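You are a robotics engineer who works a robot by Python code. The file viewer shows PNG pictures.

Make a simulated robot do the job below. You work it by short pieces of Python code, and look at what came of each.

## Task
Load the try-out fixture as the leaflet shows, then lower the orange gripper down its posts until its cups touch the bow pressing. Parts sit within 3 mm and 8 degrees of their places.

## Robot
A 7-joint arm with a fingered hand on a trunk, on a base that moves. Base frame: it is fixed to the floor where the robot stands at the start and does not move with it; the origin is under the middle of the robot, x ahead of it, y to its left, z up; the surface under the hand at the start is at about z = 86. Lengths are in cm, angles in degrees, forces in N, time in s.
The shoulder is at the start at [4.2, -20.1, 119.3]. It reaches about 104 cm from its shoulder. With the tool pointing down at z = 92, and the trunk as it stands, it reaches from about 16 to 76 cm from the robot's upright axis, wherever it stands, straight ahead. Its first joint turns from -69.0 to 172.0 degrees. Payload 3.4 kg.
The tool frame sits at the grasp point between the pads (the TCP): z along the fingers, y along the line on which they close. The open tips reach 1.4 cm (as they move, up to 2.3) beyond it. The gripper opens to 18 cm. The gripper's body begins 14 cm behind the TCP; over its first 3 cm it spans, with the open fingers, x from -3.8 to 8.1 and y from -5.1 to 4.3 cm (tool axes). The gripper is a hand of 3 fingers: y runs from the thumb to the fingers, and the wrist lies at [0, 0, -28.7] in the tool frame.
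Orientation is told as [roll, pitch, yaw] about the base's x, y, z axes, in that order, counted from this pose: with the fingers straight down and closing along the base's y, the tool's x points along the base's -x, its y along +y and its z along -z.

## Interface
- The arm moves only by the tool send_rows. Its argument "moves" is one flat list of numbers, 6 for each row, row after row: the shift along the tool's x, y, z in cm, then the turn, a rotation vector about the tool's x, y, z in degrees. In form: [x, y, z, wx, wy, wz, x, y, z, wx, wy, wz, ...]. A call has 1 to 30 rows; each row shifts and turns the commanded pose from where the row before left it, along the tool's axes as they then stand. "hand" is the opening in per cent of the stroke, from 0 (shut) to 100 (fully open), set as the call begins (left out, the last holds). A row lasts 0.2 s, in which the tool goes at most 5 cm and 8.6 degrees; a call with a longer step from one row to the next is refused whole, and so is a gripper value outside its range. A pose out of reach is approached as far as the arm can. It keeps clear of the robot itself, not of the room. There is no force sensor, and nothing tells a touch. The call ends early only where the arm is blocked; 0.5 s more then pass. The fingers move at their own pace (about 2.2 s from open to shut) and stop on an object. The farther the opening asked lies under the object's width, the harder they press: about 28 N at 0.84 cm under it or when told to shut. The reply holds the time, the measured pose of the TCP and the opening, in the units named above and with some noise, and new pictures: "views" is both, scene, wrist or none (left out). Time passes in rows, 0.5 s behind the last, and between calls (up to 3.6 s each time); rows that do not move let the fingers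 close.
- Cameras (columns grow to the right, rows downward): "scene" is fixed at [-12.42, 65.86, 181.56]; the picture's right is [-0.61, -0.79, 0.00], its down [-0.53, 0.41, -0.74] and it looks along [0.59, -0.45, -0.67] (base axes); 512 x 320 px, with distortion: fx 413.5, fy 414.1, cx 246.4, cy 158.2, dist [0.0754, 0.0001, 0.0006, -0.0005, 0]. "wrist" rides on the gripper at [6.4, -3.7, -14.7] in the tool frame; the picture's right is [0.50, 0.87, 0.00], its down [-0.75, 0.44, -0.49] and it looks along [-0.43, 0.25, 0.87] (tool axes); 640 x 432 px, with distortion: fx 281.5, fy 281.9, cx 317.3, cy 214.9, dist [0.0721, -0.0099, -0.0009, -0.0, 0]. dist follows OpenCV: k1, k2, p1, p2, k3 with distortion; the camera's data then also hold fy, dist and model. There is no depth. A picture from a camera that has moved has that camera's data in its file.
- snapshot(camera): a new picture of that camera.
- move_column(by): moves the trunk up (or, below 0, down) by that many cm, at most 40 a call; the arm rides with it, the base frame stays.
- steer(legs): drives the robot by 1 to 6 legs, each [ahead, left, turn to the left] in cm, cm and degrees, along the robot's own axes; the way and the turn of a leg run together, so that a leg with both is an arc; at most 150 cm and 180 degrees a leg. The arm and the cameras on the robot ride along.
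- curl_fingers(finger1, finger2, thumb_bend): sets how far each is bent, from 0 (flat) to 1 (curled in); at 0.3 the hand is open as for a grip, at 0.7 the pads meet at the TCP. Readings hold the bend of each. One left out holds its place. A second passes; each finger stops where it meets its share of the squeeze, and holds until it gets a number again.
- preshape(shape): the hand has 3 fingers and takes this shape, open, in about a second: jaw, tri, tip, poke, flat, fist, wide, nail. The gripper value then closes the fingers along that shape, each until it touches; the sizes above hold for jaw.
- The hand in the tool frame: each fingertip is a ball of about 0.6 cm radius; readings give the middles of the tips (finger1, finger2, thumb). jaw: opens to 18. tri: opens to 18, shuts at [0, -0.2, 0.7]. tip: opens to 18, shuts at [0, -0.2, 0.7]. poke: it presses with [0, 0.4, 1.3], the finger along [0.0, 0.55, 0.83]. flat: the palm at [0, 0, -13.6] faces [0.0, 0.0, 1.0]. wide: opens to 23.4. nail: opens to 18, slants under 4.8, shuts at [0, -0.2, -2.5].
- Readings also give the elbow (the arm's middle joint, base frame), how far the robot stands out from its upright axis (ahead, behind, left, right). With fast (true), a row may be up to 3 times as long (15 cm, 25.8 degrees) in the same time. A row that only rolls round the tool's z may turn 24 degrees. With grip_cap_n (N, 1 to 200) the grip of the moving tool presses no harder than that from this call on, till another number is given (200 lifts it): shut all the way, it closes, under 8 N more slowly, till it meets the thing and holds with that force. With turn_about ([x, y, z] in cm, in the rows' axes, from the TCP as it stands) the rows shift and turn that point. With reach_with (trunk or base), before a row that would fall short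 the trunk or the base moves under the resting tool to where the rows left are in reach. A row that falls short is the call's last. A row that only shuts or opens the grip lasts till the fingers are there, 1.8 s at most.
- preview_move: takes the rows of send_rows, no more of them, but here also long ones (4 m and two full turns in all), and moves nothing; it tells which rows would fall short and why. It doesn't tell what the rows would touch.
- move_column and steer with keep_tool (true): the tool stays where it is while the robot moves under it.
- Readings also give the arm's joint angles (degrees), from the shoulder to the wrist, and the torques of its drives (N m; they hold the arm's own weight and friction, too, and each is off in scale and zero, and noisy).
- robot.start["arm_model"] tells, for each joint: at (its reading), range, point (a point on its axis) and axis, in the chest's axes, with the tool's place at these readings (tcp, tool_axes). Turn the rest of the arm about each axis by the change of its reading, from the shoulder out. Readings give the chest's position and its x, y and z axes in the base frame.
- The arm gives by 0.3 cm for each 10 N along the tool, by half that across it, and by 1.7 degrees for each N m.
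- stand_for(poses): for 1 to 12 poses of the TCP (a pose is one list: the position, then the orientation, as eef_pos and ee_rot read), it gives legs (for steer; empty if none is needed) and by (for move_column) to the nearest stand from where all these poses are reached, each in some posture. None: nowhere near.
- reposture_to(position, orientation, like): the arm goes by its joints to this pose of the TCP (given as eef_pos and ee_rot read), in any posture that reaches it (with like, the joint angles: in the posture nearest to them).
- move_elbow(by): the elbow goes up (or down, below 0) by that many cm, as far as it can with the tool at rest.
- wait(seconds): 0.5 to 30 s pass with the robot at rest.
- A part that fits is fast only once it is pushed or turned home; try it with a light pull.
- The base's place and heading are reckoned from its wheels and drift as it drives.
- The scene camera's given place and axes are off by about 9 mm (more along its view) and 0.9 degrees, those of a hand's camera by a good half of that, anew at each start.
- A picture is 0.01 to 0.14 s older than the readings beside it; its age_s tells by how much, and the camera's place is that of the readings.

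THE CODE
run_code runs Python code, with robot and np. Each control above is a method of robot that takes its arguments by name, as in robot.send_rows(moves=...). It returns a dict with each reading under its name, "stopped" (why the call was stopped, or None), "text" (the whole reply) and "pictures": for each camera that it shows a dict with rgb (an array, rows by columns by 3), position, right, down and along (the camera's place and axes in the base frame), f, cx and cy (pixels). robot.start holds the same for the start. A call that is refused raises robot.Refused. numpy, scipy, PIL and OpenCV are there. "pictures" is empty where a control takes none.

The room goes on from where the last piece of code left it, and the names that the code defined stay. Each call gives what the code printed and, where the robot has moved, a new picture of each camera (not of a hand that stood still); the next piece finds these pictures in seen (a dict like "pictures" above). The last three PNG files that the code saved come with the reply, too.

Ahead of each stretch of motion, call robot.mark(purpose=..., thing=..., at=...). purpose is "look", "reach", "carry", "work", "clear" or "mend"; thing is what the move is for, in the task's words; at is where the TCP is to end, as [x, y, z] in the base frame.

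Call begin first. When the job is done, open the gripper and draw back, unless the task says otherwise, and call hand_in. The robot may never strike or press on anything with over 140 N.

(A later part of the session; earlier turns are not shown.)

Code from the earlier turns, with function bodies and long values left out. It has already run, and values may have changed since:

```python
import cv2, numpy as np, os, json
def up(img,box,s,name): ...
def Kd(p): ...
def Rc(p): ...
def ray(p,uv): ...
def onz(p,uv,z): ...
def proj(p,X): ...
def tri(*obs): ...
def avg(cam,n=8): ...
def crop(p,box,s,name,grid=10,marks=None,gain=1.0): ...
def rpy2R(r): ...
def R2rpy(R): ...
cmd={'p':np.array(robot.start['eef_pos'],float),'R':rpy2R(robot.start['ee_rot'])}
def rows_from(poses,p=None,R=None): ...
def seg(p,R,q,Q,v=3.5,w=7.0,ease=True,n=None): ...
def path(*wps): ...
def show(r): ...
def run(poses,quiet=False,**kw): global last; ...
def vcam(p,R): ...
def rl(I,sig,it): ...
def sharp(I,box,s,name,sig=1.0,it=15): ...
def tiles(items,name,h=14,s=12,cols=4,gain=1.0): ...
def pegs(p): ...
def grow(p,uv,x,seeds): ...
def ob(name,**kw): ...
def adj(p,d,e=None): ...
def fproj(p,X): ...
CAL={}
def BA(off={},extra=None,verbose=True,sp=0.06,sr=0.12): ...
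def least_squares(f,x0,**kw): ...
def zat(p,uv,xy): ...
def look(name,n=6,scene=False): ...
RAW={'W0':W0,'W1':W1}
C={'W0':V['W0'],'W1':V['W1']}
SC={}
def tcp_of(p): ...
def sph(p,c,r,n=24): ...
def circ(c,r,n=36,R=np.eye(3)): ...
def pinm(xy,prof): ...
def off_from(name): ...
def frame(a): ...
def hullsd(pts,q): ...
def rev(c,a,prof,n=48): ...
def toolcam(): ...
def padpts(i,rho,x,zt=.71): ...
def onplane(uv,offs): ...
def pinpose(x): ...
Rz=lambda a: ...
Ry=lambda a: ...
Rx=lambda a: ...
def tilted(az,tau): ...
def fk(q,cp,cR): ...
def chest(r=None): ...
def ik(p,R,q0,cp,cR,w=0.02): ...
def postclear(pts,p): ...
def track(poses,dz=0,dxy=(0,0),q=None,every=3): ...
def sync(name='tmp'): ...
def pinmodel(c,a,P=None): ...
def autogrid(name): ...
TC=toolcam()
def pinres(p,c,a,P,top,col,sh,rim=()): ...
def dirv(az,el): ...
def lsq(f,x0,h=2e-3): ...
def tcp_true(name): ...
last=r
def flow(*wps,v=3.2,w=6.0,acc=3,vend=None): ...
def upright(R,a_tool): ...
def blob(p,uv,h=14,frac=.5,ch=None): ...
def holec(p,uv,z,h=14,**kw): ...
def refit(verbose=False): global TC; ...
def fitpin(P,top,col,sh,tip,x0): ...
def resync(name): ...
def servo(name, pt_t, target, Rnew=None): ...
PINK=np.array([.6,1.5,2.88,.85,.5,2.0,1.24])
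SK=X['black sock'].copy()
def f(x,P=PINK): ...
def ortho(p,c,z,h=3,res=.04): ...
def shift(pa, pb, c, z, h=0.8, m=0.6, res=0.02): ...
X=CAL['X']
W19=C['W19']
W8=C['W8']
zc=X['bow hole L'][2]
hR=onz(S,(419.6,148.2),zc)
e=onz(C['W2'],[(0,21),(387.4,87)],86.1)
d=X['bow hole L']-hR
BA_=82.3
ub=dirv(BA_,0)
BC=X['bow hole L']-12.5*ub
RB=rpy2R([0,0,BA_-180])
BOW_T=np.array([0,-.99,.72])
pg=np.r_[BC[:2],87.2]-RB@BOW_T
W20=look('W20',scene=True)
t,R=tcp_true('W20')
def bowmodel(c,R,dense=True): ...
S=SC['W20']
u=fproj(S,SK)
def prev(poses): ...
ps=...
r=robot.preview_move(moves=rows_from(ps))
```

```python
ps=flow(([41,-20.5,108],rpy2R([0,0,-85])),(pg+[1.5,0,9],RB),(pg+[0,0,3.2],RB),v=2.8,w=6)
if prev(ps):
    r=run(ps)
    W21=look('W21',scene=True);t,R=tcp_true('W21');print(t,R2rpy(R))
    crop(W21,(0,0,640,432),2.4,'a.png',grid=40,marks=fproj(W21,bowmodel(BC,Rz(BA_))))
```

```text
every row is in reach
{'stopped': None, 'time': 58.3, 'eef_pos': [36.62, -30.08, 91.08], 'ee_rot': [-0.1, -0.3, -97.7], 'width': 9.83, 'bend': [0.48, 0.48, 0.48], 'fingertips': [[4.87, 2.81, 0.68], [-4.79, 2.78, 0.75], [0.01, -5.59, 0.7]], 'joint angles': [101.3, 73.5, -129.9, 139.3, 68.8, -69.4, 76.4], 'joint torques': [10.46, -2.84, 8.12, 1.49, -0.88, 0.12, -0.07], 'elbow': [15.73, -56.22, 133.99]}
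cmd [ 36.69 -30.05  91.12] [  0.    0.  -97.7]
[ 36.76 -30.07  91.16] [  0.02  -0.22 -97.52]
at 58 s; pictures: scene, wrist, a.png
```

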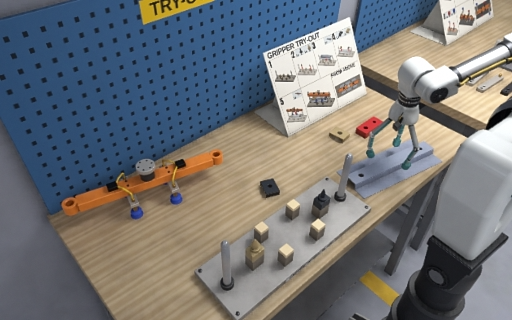

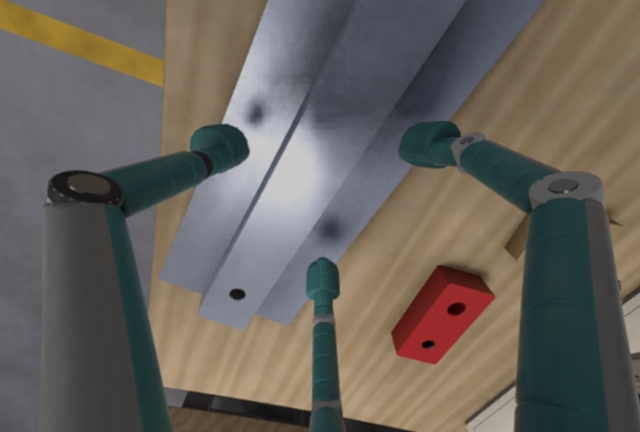

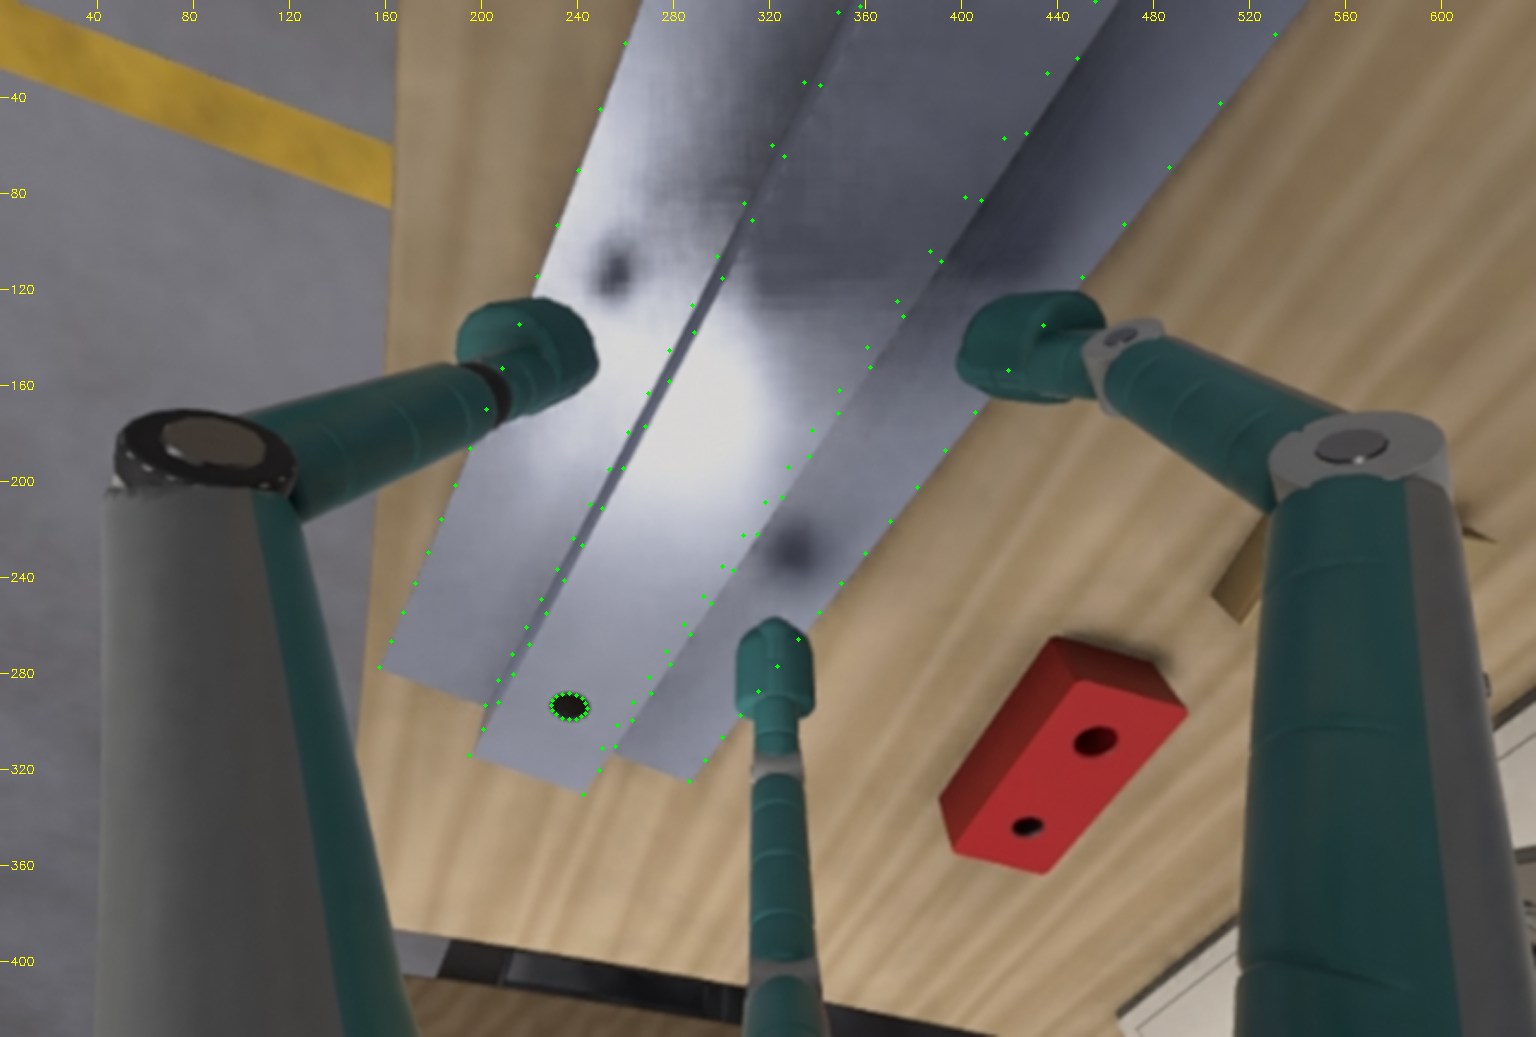

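```python
p,Q=servo('W21',BOW_T,np.r_[BC[:2],87.1])
r=run(flow((p,Q),v=1.0,acc=2),quiet=True)
r=run([(p,Q)],hand=0,grip_cap_n=20)
W22=look('W22',scene=True);t,R=tcp_true('W22');print(t,R2rpy(R))
crop(W22,(0,0,640,432),2.4,'a.png',grid=40,marks=fproj(W22,bowmodel(BC,Rz(BA_))))
```

```text
{'stopped': None, 'time': 61.2, 'eef_pos': [36.47, -30.05, 87.71], 'ee_rot': [0.0, -0.2, -97.7], 'width': 6.74, 'bend': [0.55, 0.55, 0.55], 'fingertips': [[3.63, 2.08, 0.73], [-3.53, 2.15, 0.67], [0.0, -3.88, 0.65]], 'joint angles': [88.0, 73.1, -122.2, 136.5, 62.9, -68.0, 76.7], 'joint torques': [9.27, 1.02, 6.64, 2.18, -0.39, -0.26, -0.21], 'elbow': [16.04, -56.18, 131.76]}
cmd [ 36.62 -30.03  87.78] [  0.    0.  -97.7]
[ 36.55 -29.97  87.77] [  0.21  -0.03 -97.59]
at 61 s; pictures: scene, wrist, a.png
```

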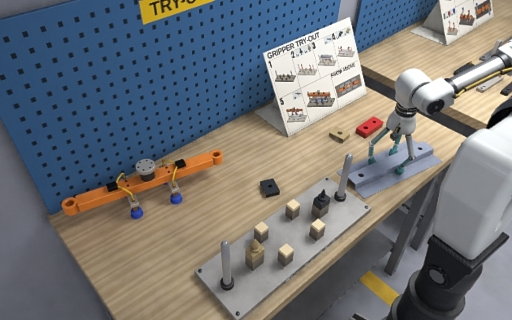

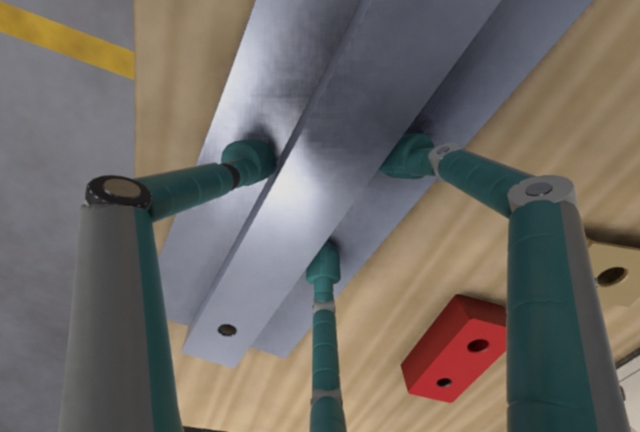

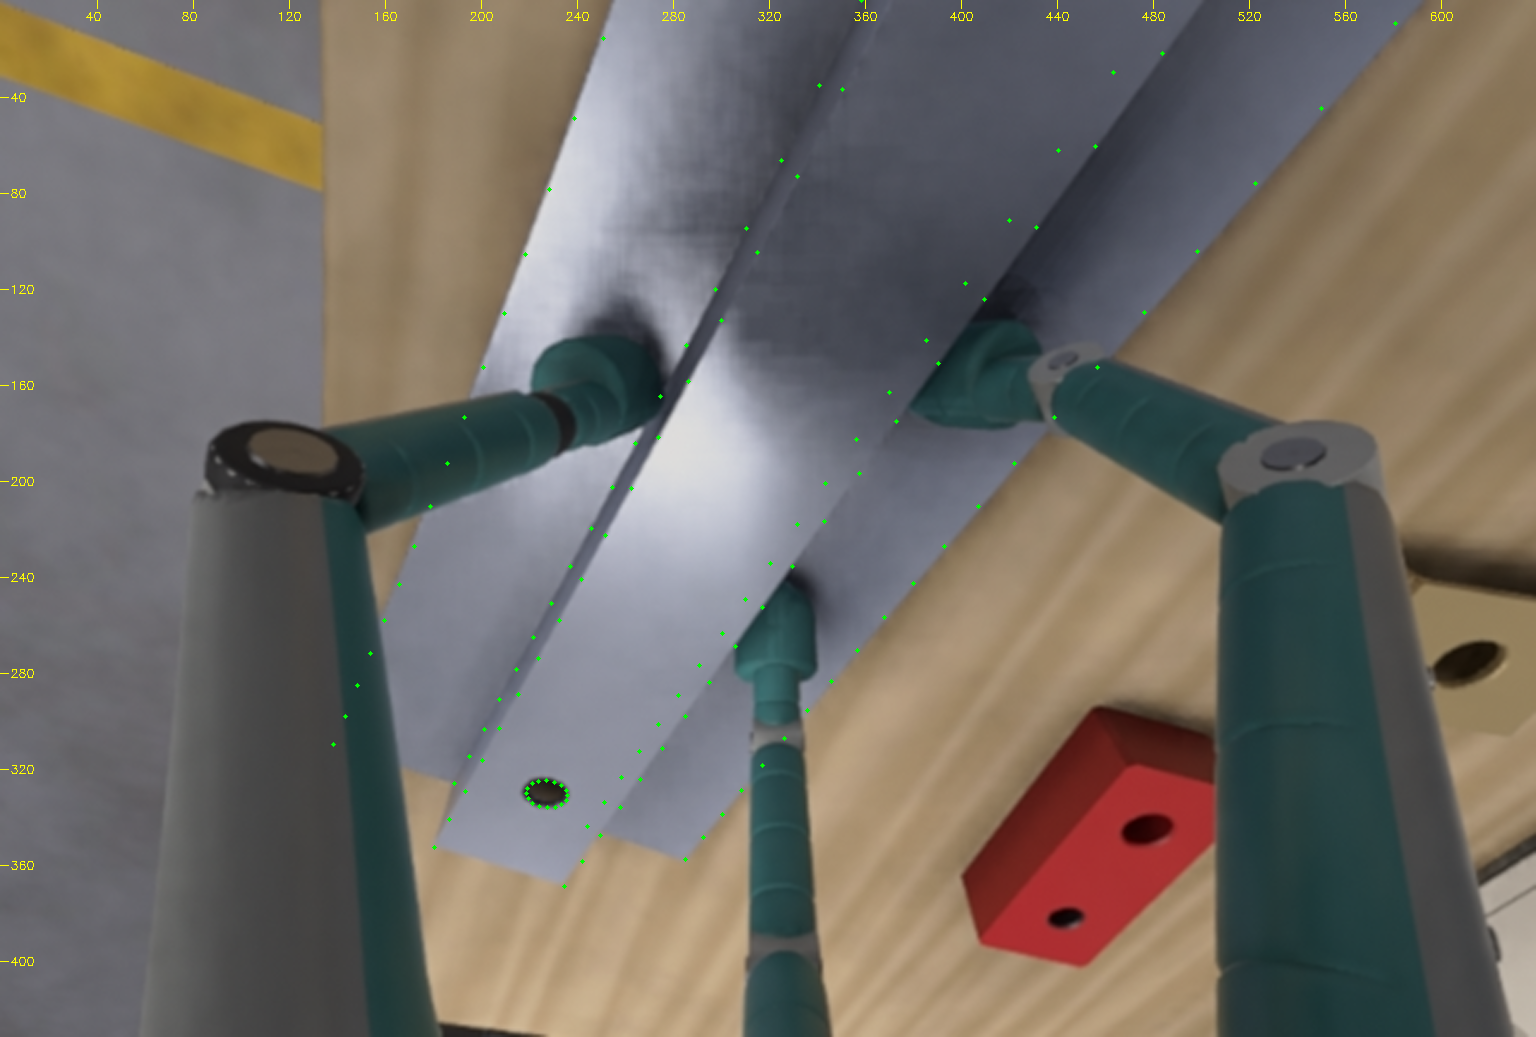

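```python
t,R=tcp_true('W22');bc_t=R.T@(BC-t);bR_t=R.T@Rz(BA_);print(bc_t)
X=CAL['X'];SB=X['brass sock'].copy();SK=X['black sock'].copy();FC=(SB+SK)/2;FA=np.degrees(np.arctan2(*(SB-SK)[[1,0]]));print(FC,FA)
robot.mark(purpose='carry',thing='bow pressing',at=[float(x) for x in FC+[1,0,.5]])
r=run([(cmd['p'],cmd['R'])]*2+flow((cmd['p']+[.8,0,4],None),v=1.0,acc=3))
W23=look('W23',scene=True);t,R=tcp_true('W23');print(t,R2rpy(R))
crop(W23,(0,0,640,432),2.4,'a.png',grid=40,marks=fproj(TC,bowmodel(bc_t,bR_t)))
crop(SC['W23'],(320,110,460,210),10,'b.png',marks=fproj(SC['W23'],bowmodel(R@bc_t+t,R@bR_t)))
```

```text
[-0.06 -0.85 -0.64]
[33.69 15.79 94.2 ] 93.92570147827617
{'stopped': None, 'time': 63.6, 'eef_pos': [37.28, -30.2, 91.63], 'ee_rot': [-0.2, -0.2, -97.8], 'width': 3.7, 'bend': [0.67, 0.69, 0.55], 'fingertips': [[1.05, 0.73, 0.62], [-0.8, 0.44, 0.78], [0.0, -3.88, 0.65]], 'joint angles': [92.0, 74.6, -118.5, 138.3, 69.5, -72.7, 74.6], 'joint torques': [11.34, -0.44, 9.05, 1.71, -0.7, 0.01, -0.2], 'elbow': [15.11, -56.53, 132.77]}
cmd [ 37.42 -30.03  91.78] [  0.    0.  -97.7]
[ 37.49 -30.09  91.79] [ -0.    -0.22 -97.52]
at 66 s; pictures: scene, wrist, a.png, b.png
```

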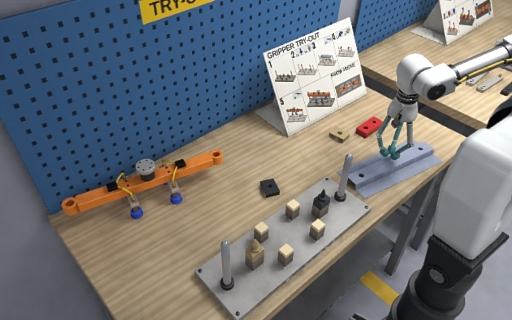

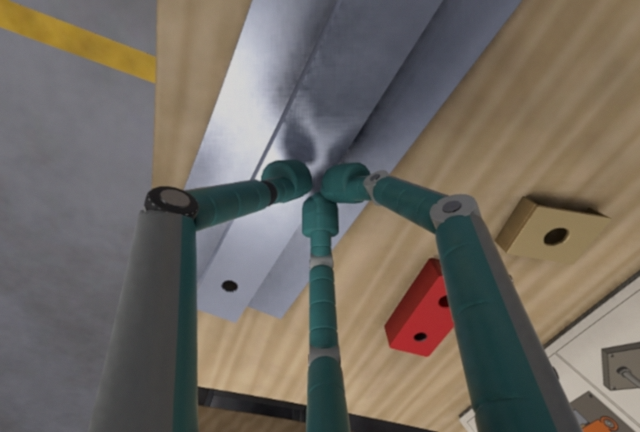

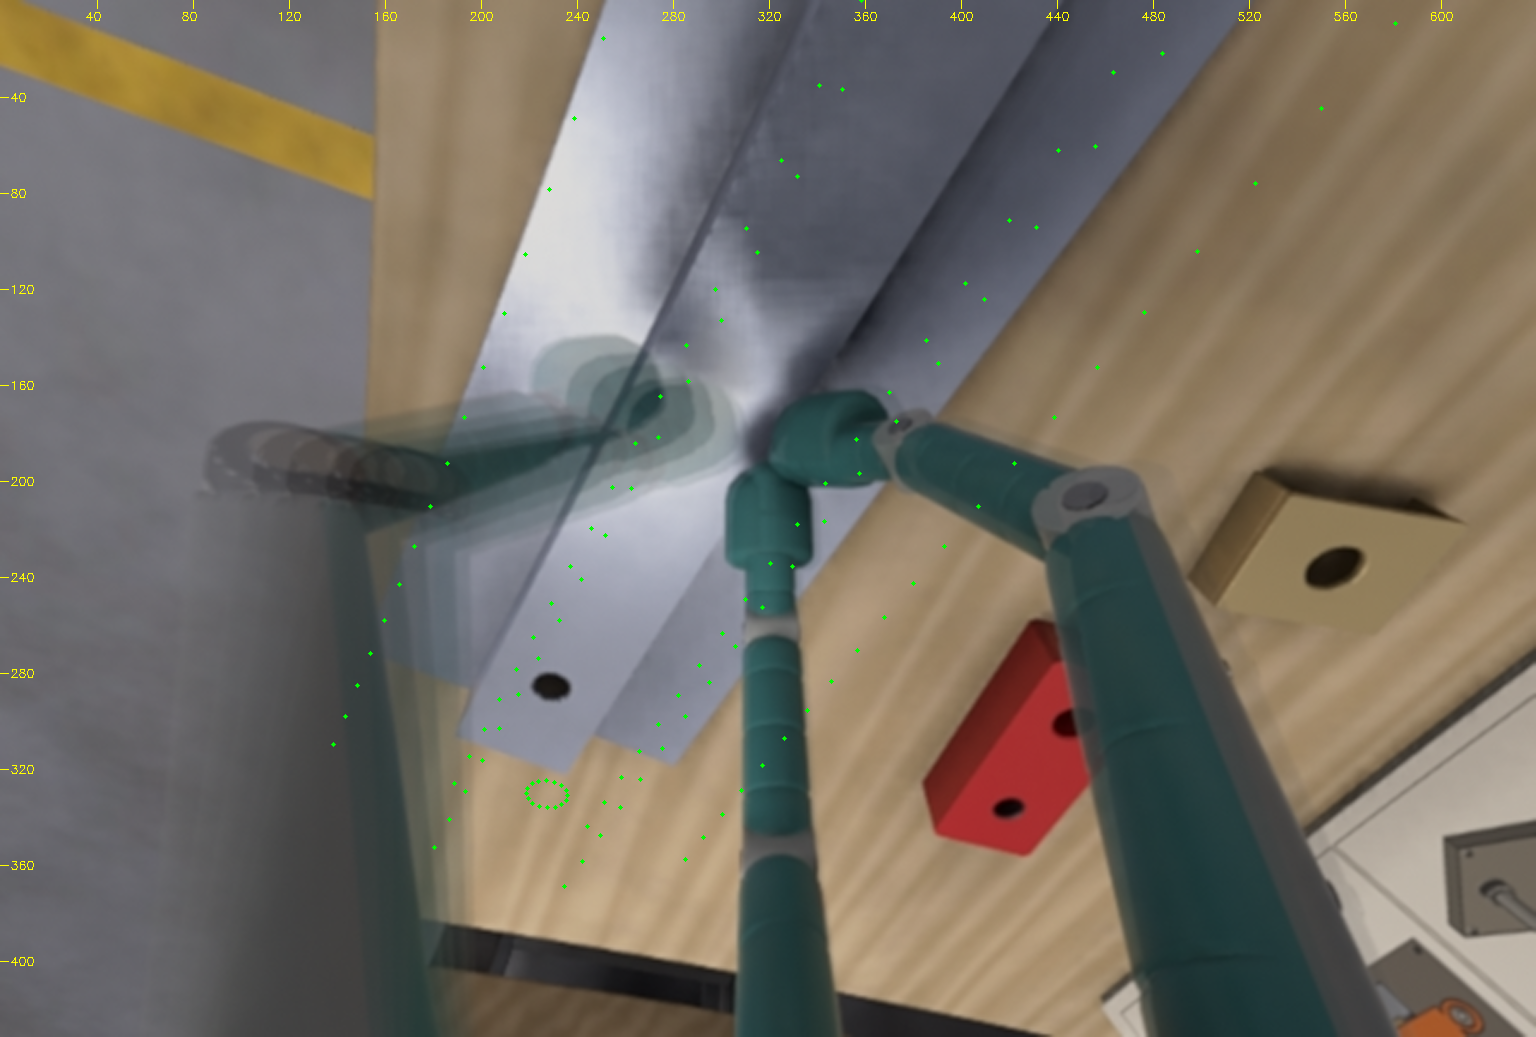

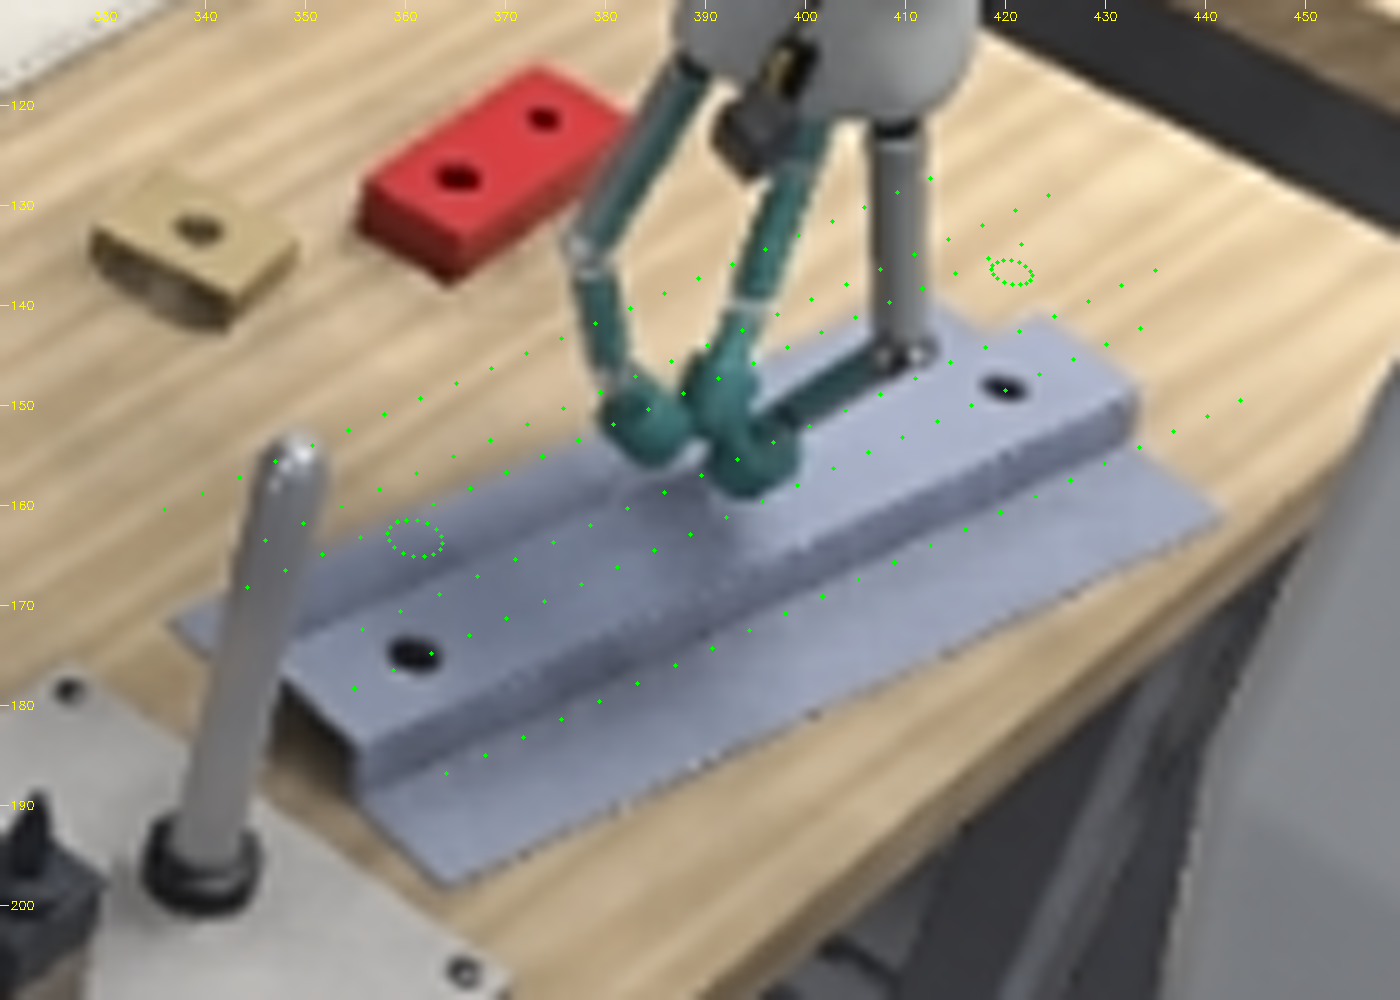

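```python
robot.mark(purpose='mend',thing='bow pressing',at=[float(x) for x in p])
r=run([(cmd['p'],cmd['R'])],hand=52,grip_cap_n=200)
p,Q=servo('W22',BOW_T,np.r_[BC[:2],87.0]); p=RAW['W22']['cmd'][0]+[.1,0,-.05]
r=run(flow((p,Q),v=1.2,acc=2))
r=run([(p,Q)],hand=0)
for i in range(2):
    r=robot.wait(seconds=.7);last=r;print(r['time'],r['width'],r['bend'],r['fingertips'],r['joint torques'])
W24=look('W24',scene=True);t,R=tcp_true('W24');print(t,R2rpy(R))
crop(W24,(180,80,480,380),4.5,'a.png',grid=20,marks=fproj(W24,bowmodel(BC,Rz(BA_))))
```

```text
{'stopped': None, 'time': 66.9, 'eef_pos': [37.28, -30.21, 91.62], 'ee_rot': [-0.2, -0.2, -97.8], 'width': 9.26, 'bend': [0.49, 0.49, 0.49], 'fingertips': [[4.51, 2.71, 0.65], [-4.64, 2.61, 0.75], [0.07, -5.3, 0.71]], 'joint angles': [92.0, 74.6, -118.5, 138.3, 69.5, -72.7, 74.6], 'joint torques': [10.57, -0.63, 8.78, 1.86, -0.79, 0.03, -0.13], 'elbow': [15.11, -56.53, 132.77]}
cmd [ 37.42 -30.03  91.78] [  0.    0.  -97.7]
{'stopped': None, 'time': 68.5, 'eef_pos': [36.61, -30.17, 87.75], 'ee_rot': [-0.2, -0.3, -97.8], 'width': 9.28, 'bend': [0.49, 0.49, 0.49], 'fingertips': [[4.51, 2.71, 0.65], [-4.64, 2.61, 0.75], [0.07, -5.3, 0.71]], 'joint angles': [86.7, 73.3, -120.4, 136.2, 63.3, -68.7, 76.2], 'joint torques': [10.18, 1.06, 8.34, 2.71, -0.85, 0.13, -0.14], 'elbow': [15.73, -56.16, 131.39]}
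cmd [ 36.72 -30.03  87.73] [  0.    0.  -97.7]
{'stopped': None, 'time': 70.1, 'eef_pos': [36.56, -30.37, 87.74], 'ee_rot': [-0.1, -0.2, -97.8], 'width': 6.32, 'bend': [0.57, 0.58, 0.55], 'fingertips': [[2.97, 1.75, 0.73], [-2.86, 1.66, 0.82], [-0.04, -4.26, 0.78]], 'joint angles': [86.7, 73.5, -120.4, 136.3, 63.2, -68.6, 76.1], 'joint torques': [10.42, 0.23, 7.06, 2.83, -0.58, 0.02, 0.04], 'elbow': [15.71, -56.34, 131.36]}
cmd [ 36.72 -30.03  87.73] [  0.    0.  -97.7]
70.8 5.76 [0.59, 0.59, 0.54] [[2.65, 1.59, 0.69], [-2.47, 1.59, 0.79], [-0.04, -4.26, 0.78]] [8.83, 0.78, 6.95, 3.45, -0.06, 0.07, -0.14]
71.5 5.46 [0.62, 0.62, 0.53] [[2.05, 1.39, 0.8], [-2.02, 1.29, 0.78], [-0.03, -4.41, 0.75]] [8.7, 0.45, 6.99, 3.48, -0.14, -0.13, -0.13]
[ 36.58 -30.19  87.8 ] [  0.11  -0.18 -97.59]
at 72 s; pictures: scene, wrist, a.png
```

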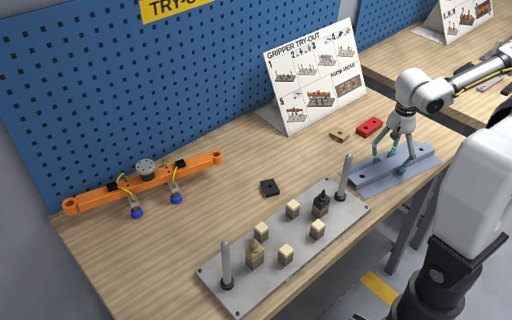

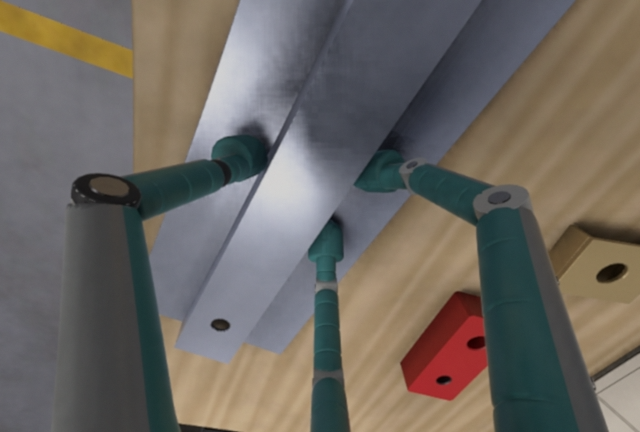

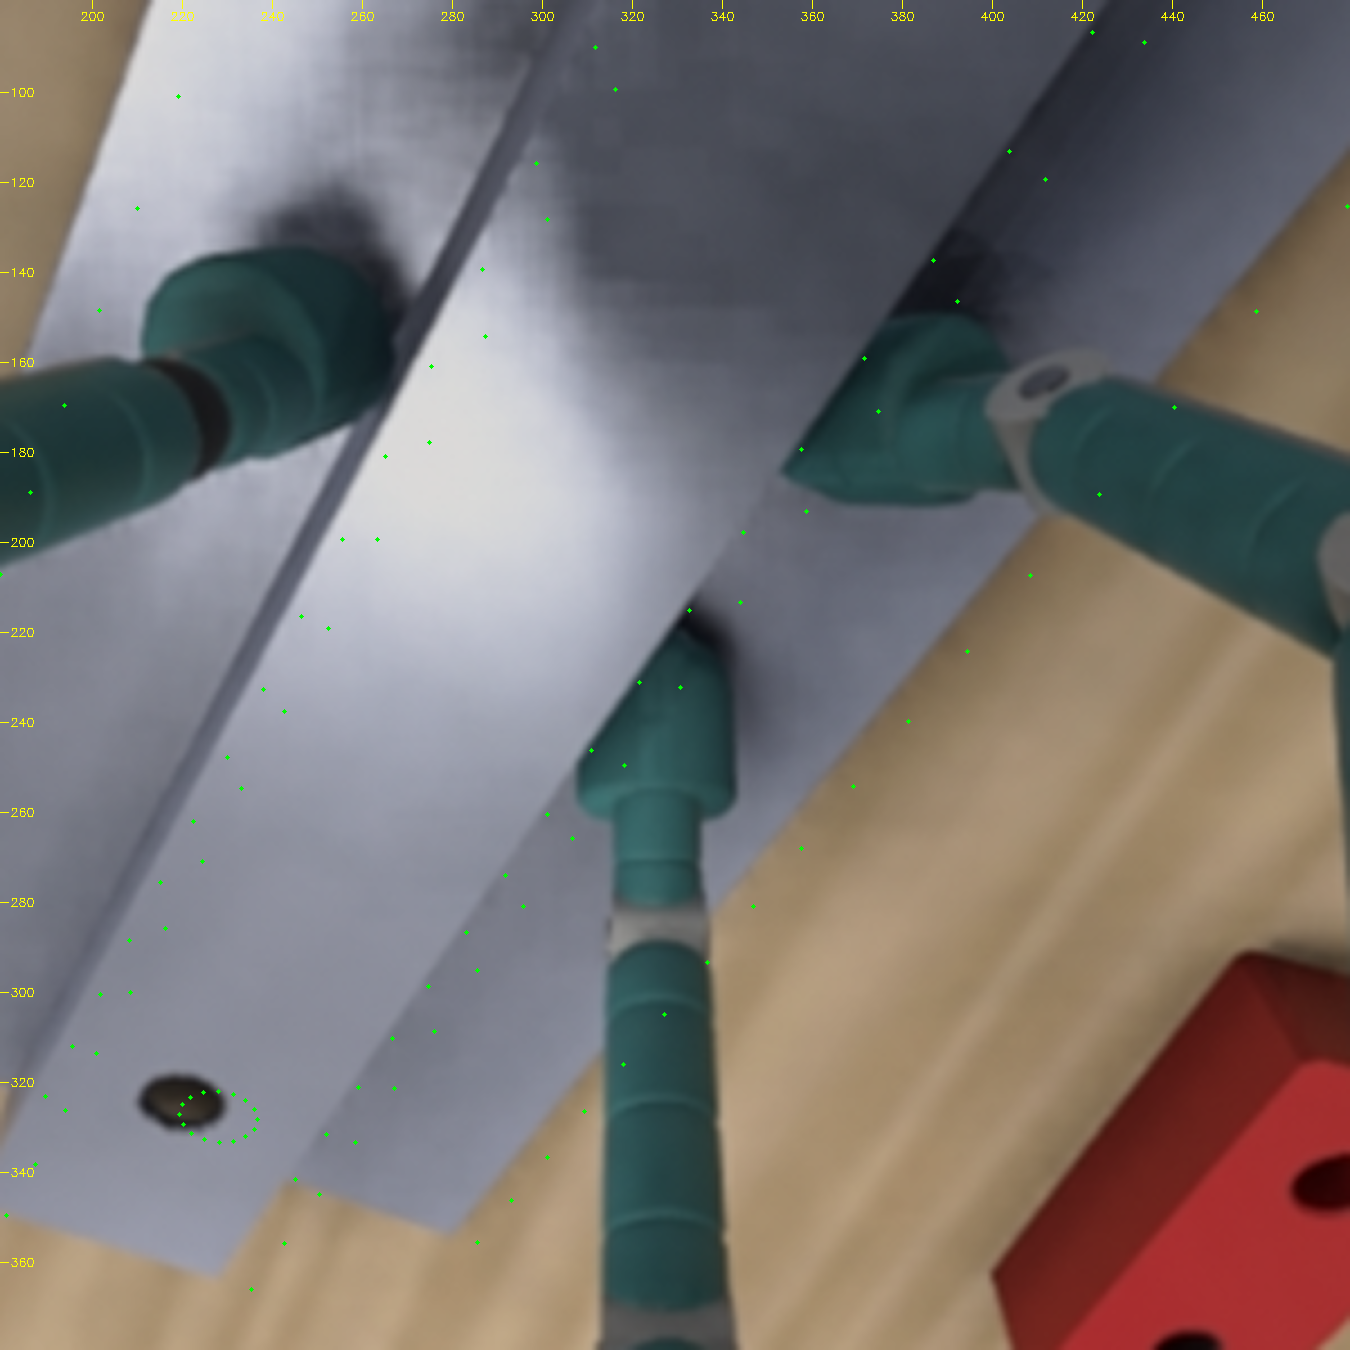

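```python
r=robot.wait(seconds=.5);last=r;print(r['time'],r['width'],r['bend'],r['fingertips'],r['joint torques'])
if abs(r['fingertips'][0][0]-2.05)<.3:
    r=run(flow((cmd['p']+[.3,0,2],None),v=.6,acc=3))
W25=look('W25',scene=True);t,R=tcp_true('W25');print(t,R2rpy(R))
crop(W25,(0,0,640,432),2.4,'a.png',grid=40)
crop(SC['W25'],(320,110,460,210),10,'b.png')
```

```text
72.0 5.22 [0.63, 0.64, 0.52] [[1.62, 1.14, 0.85], [-1.73, 1.2, 0.8], [-0.08, -4.64, 0.73]] [8.68, 0.25, 6.67, 3.08, -0.21, 0.05, -0.06]
[ 36.6  -30.2   87.83] [  0.1   -0.2  -97.59]
at 72 s; pictures: scene, wrist, a.png, b.png
```

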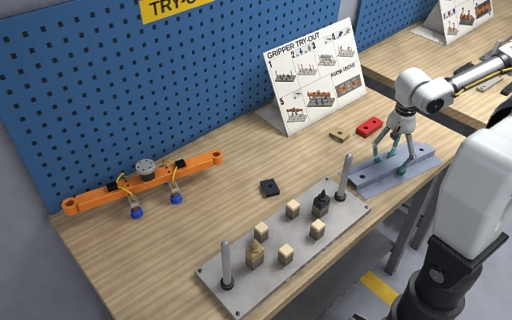

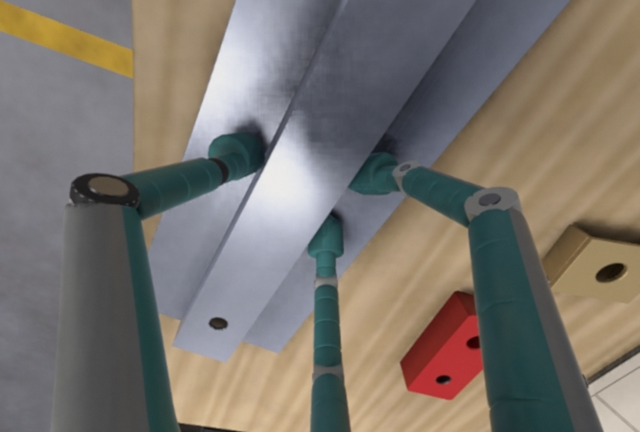

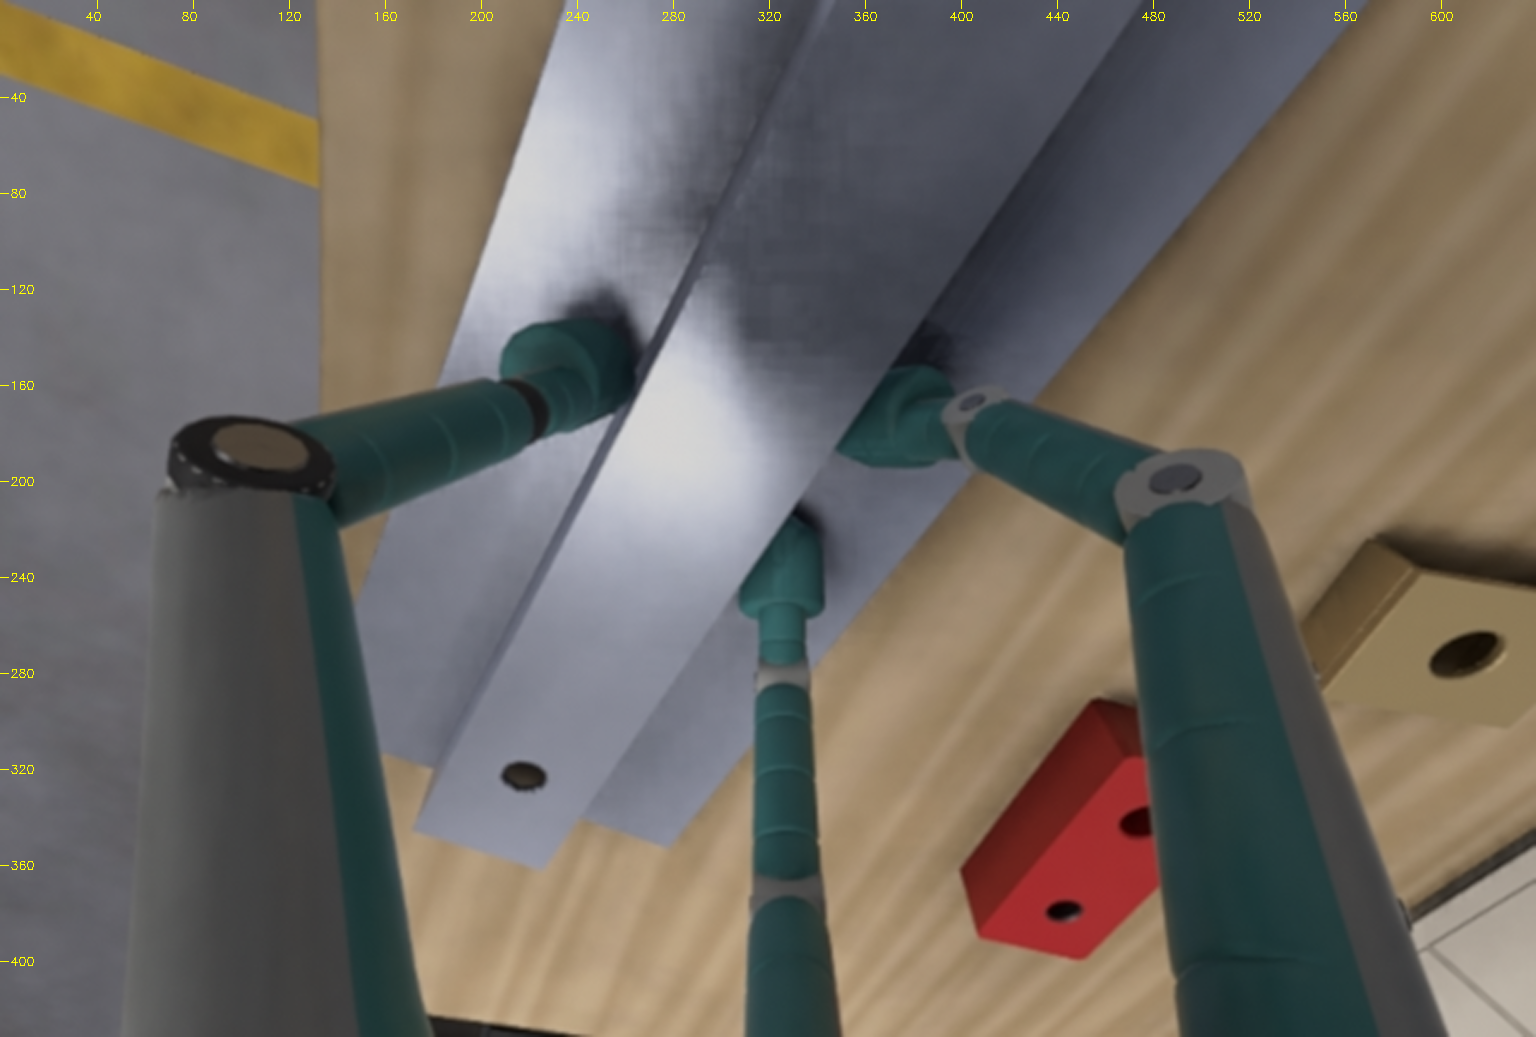

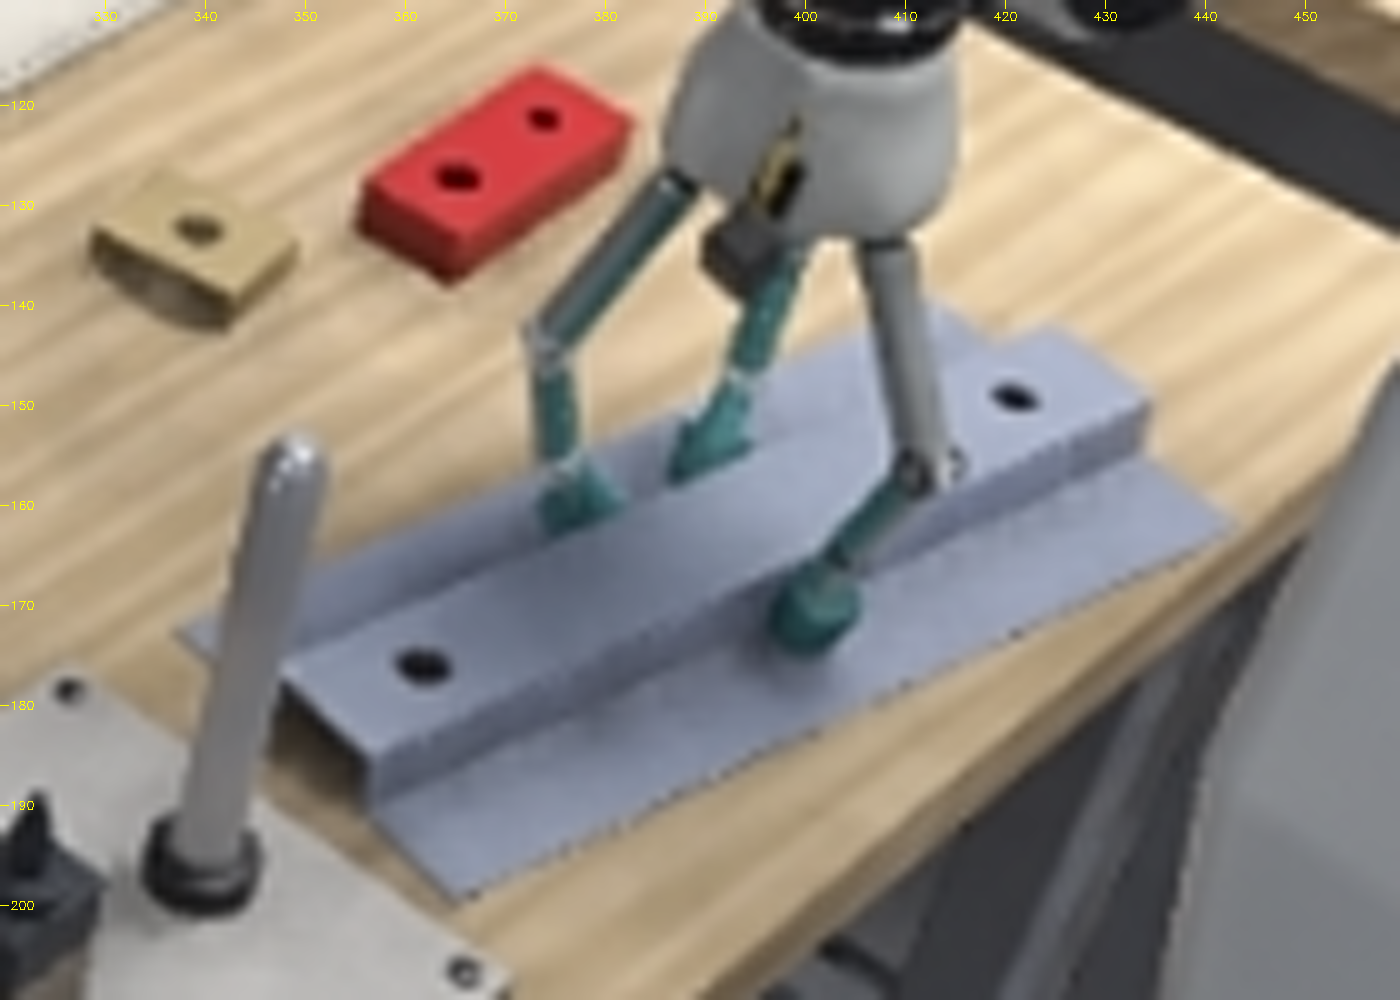

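```python
r=robot.curl_fingers(thumb_bend=0.65);last=r;print(r['time'],r['width'],r['bend'],r['fingertips'],r['joint torques'])
r=robot.wait(seconds=.5);last=r;print(r['time'],r['width'],r['bend'],r['fingertips'],r['joint torques'])
W25=look('W25',scene=True)
```

```text
73.0 4.33 [0.64, 0.64, 0.56] [[1.68, 1.22, 0.84], [-1.52, 1.24, 0.82], [-0.07, -4.45, 0.92]] [9.85, -0.16, 7.45, 1.57, -0.7, 0.28, -0.16]
73.5 4.33 [0.64, 0.64, 0.56] [[1.68, 1.22, 0.84], [-1.52, 1.24, 0.82], [-0.07, -4.45, 0.92]] [9.73, 0.21, 7.03, 1.51, -0.8, 0.32, -0.09]
at 74 s; pictures: scene, wrist
```

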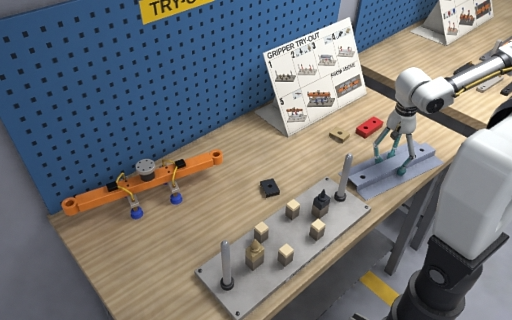

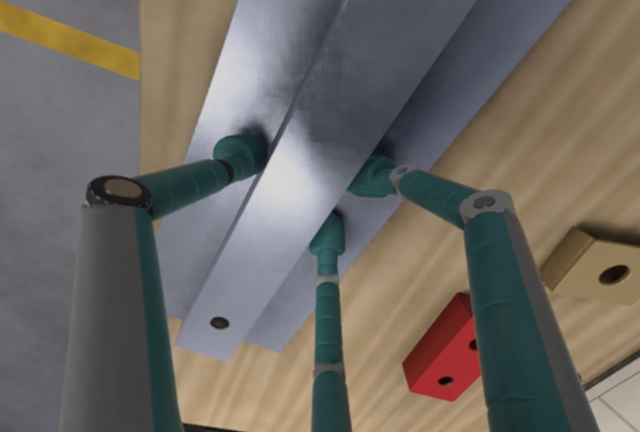

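```python
robot.mark(purpose='carry',thing='bow pressing',at=[float(x) for x in FC+[1.6,0,.5]])
r=run(flow((cmd['p']+[.6,0,3],None),v=.7,acc=3))
W26=look('W26',scene=True);t,R=tcp_true('W26');print(t,R2rpy(R))
crop(W26,(0,0,640,432),2.4,'a.png',grid=40,marks=fproj(TC,bowmodel(bc_t+[0,-.7,0],bR_t)))
crop(SC['W26'],(320,110,460,210),10,'b.png',marks=fproj(SC['W26'],bowmodel(R@(bc_t+[0,-.7,0])+t,R@bR_t)))
```

```text
{'stopped': None, 'time': 75.3, 'eef_pos': [37.12, -30.28, 90.54], 'ee_rot': [-0.2, -0.2, -97.7], 'width': 2.77, 'bend': [0.64, 0.64, 0.6], 'fingertips': [[1.77, 0.66, 0.79], [-1.73, 0.72, 0.9], [0.0, -3.24, 0.91]], 'joint angles': [89.4, 74.6, -117.8, 137.7, 67.7, -71.9, 74.6], 'joint torques': [10.97, 0.09, 8.35, 1.71, -0.75, 0.03, -0.12], 'elbow': [14.99, -56.47, 132.57]}
cmd [ 37.32 -30.03  90.73] [  0.    0.  -97.7]
[ 37.11 -30.16  90.53] [ -0.12  -0.15 -97.56]
at 75 s; pictures: scene, wrist, a.png, b.png
```

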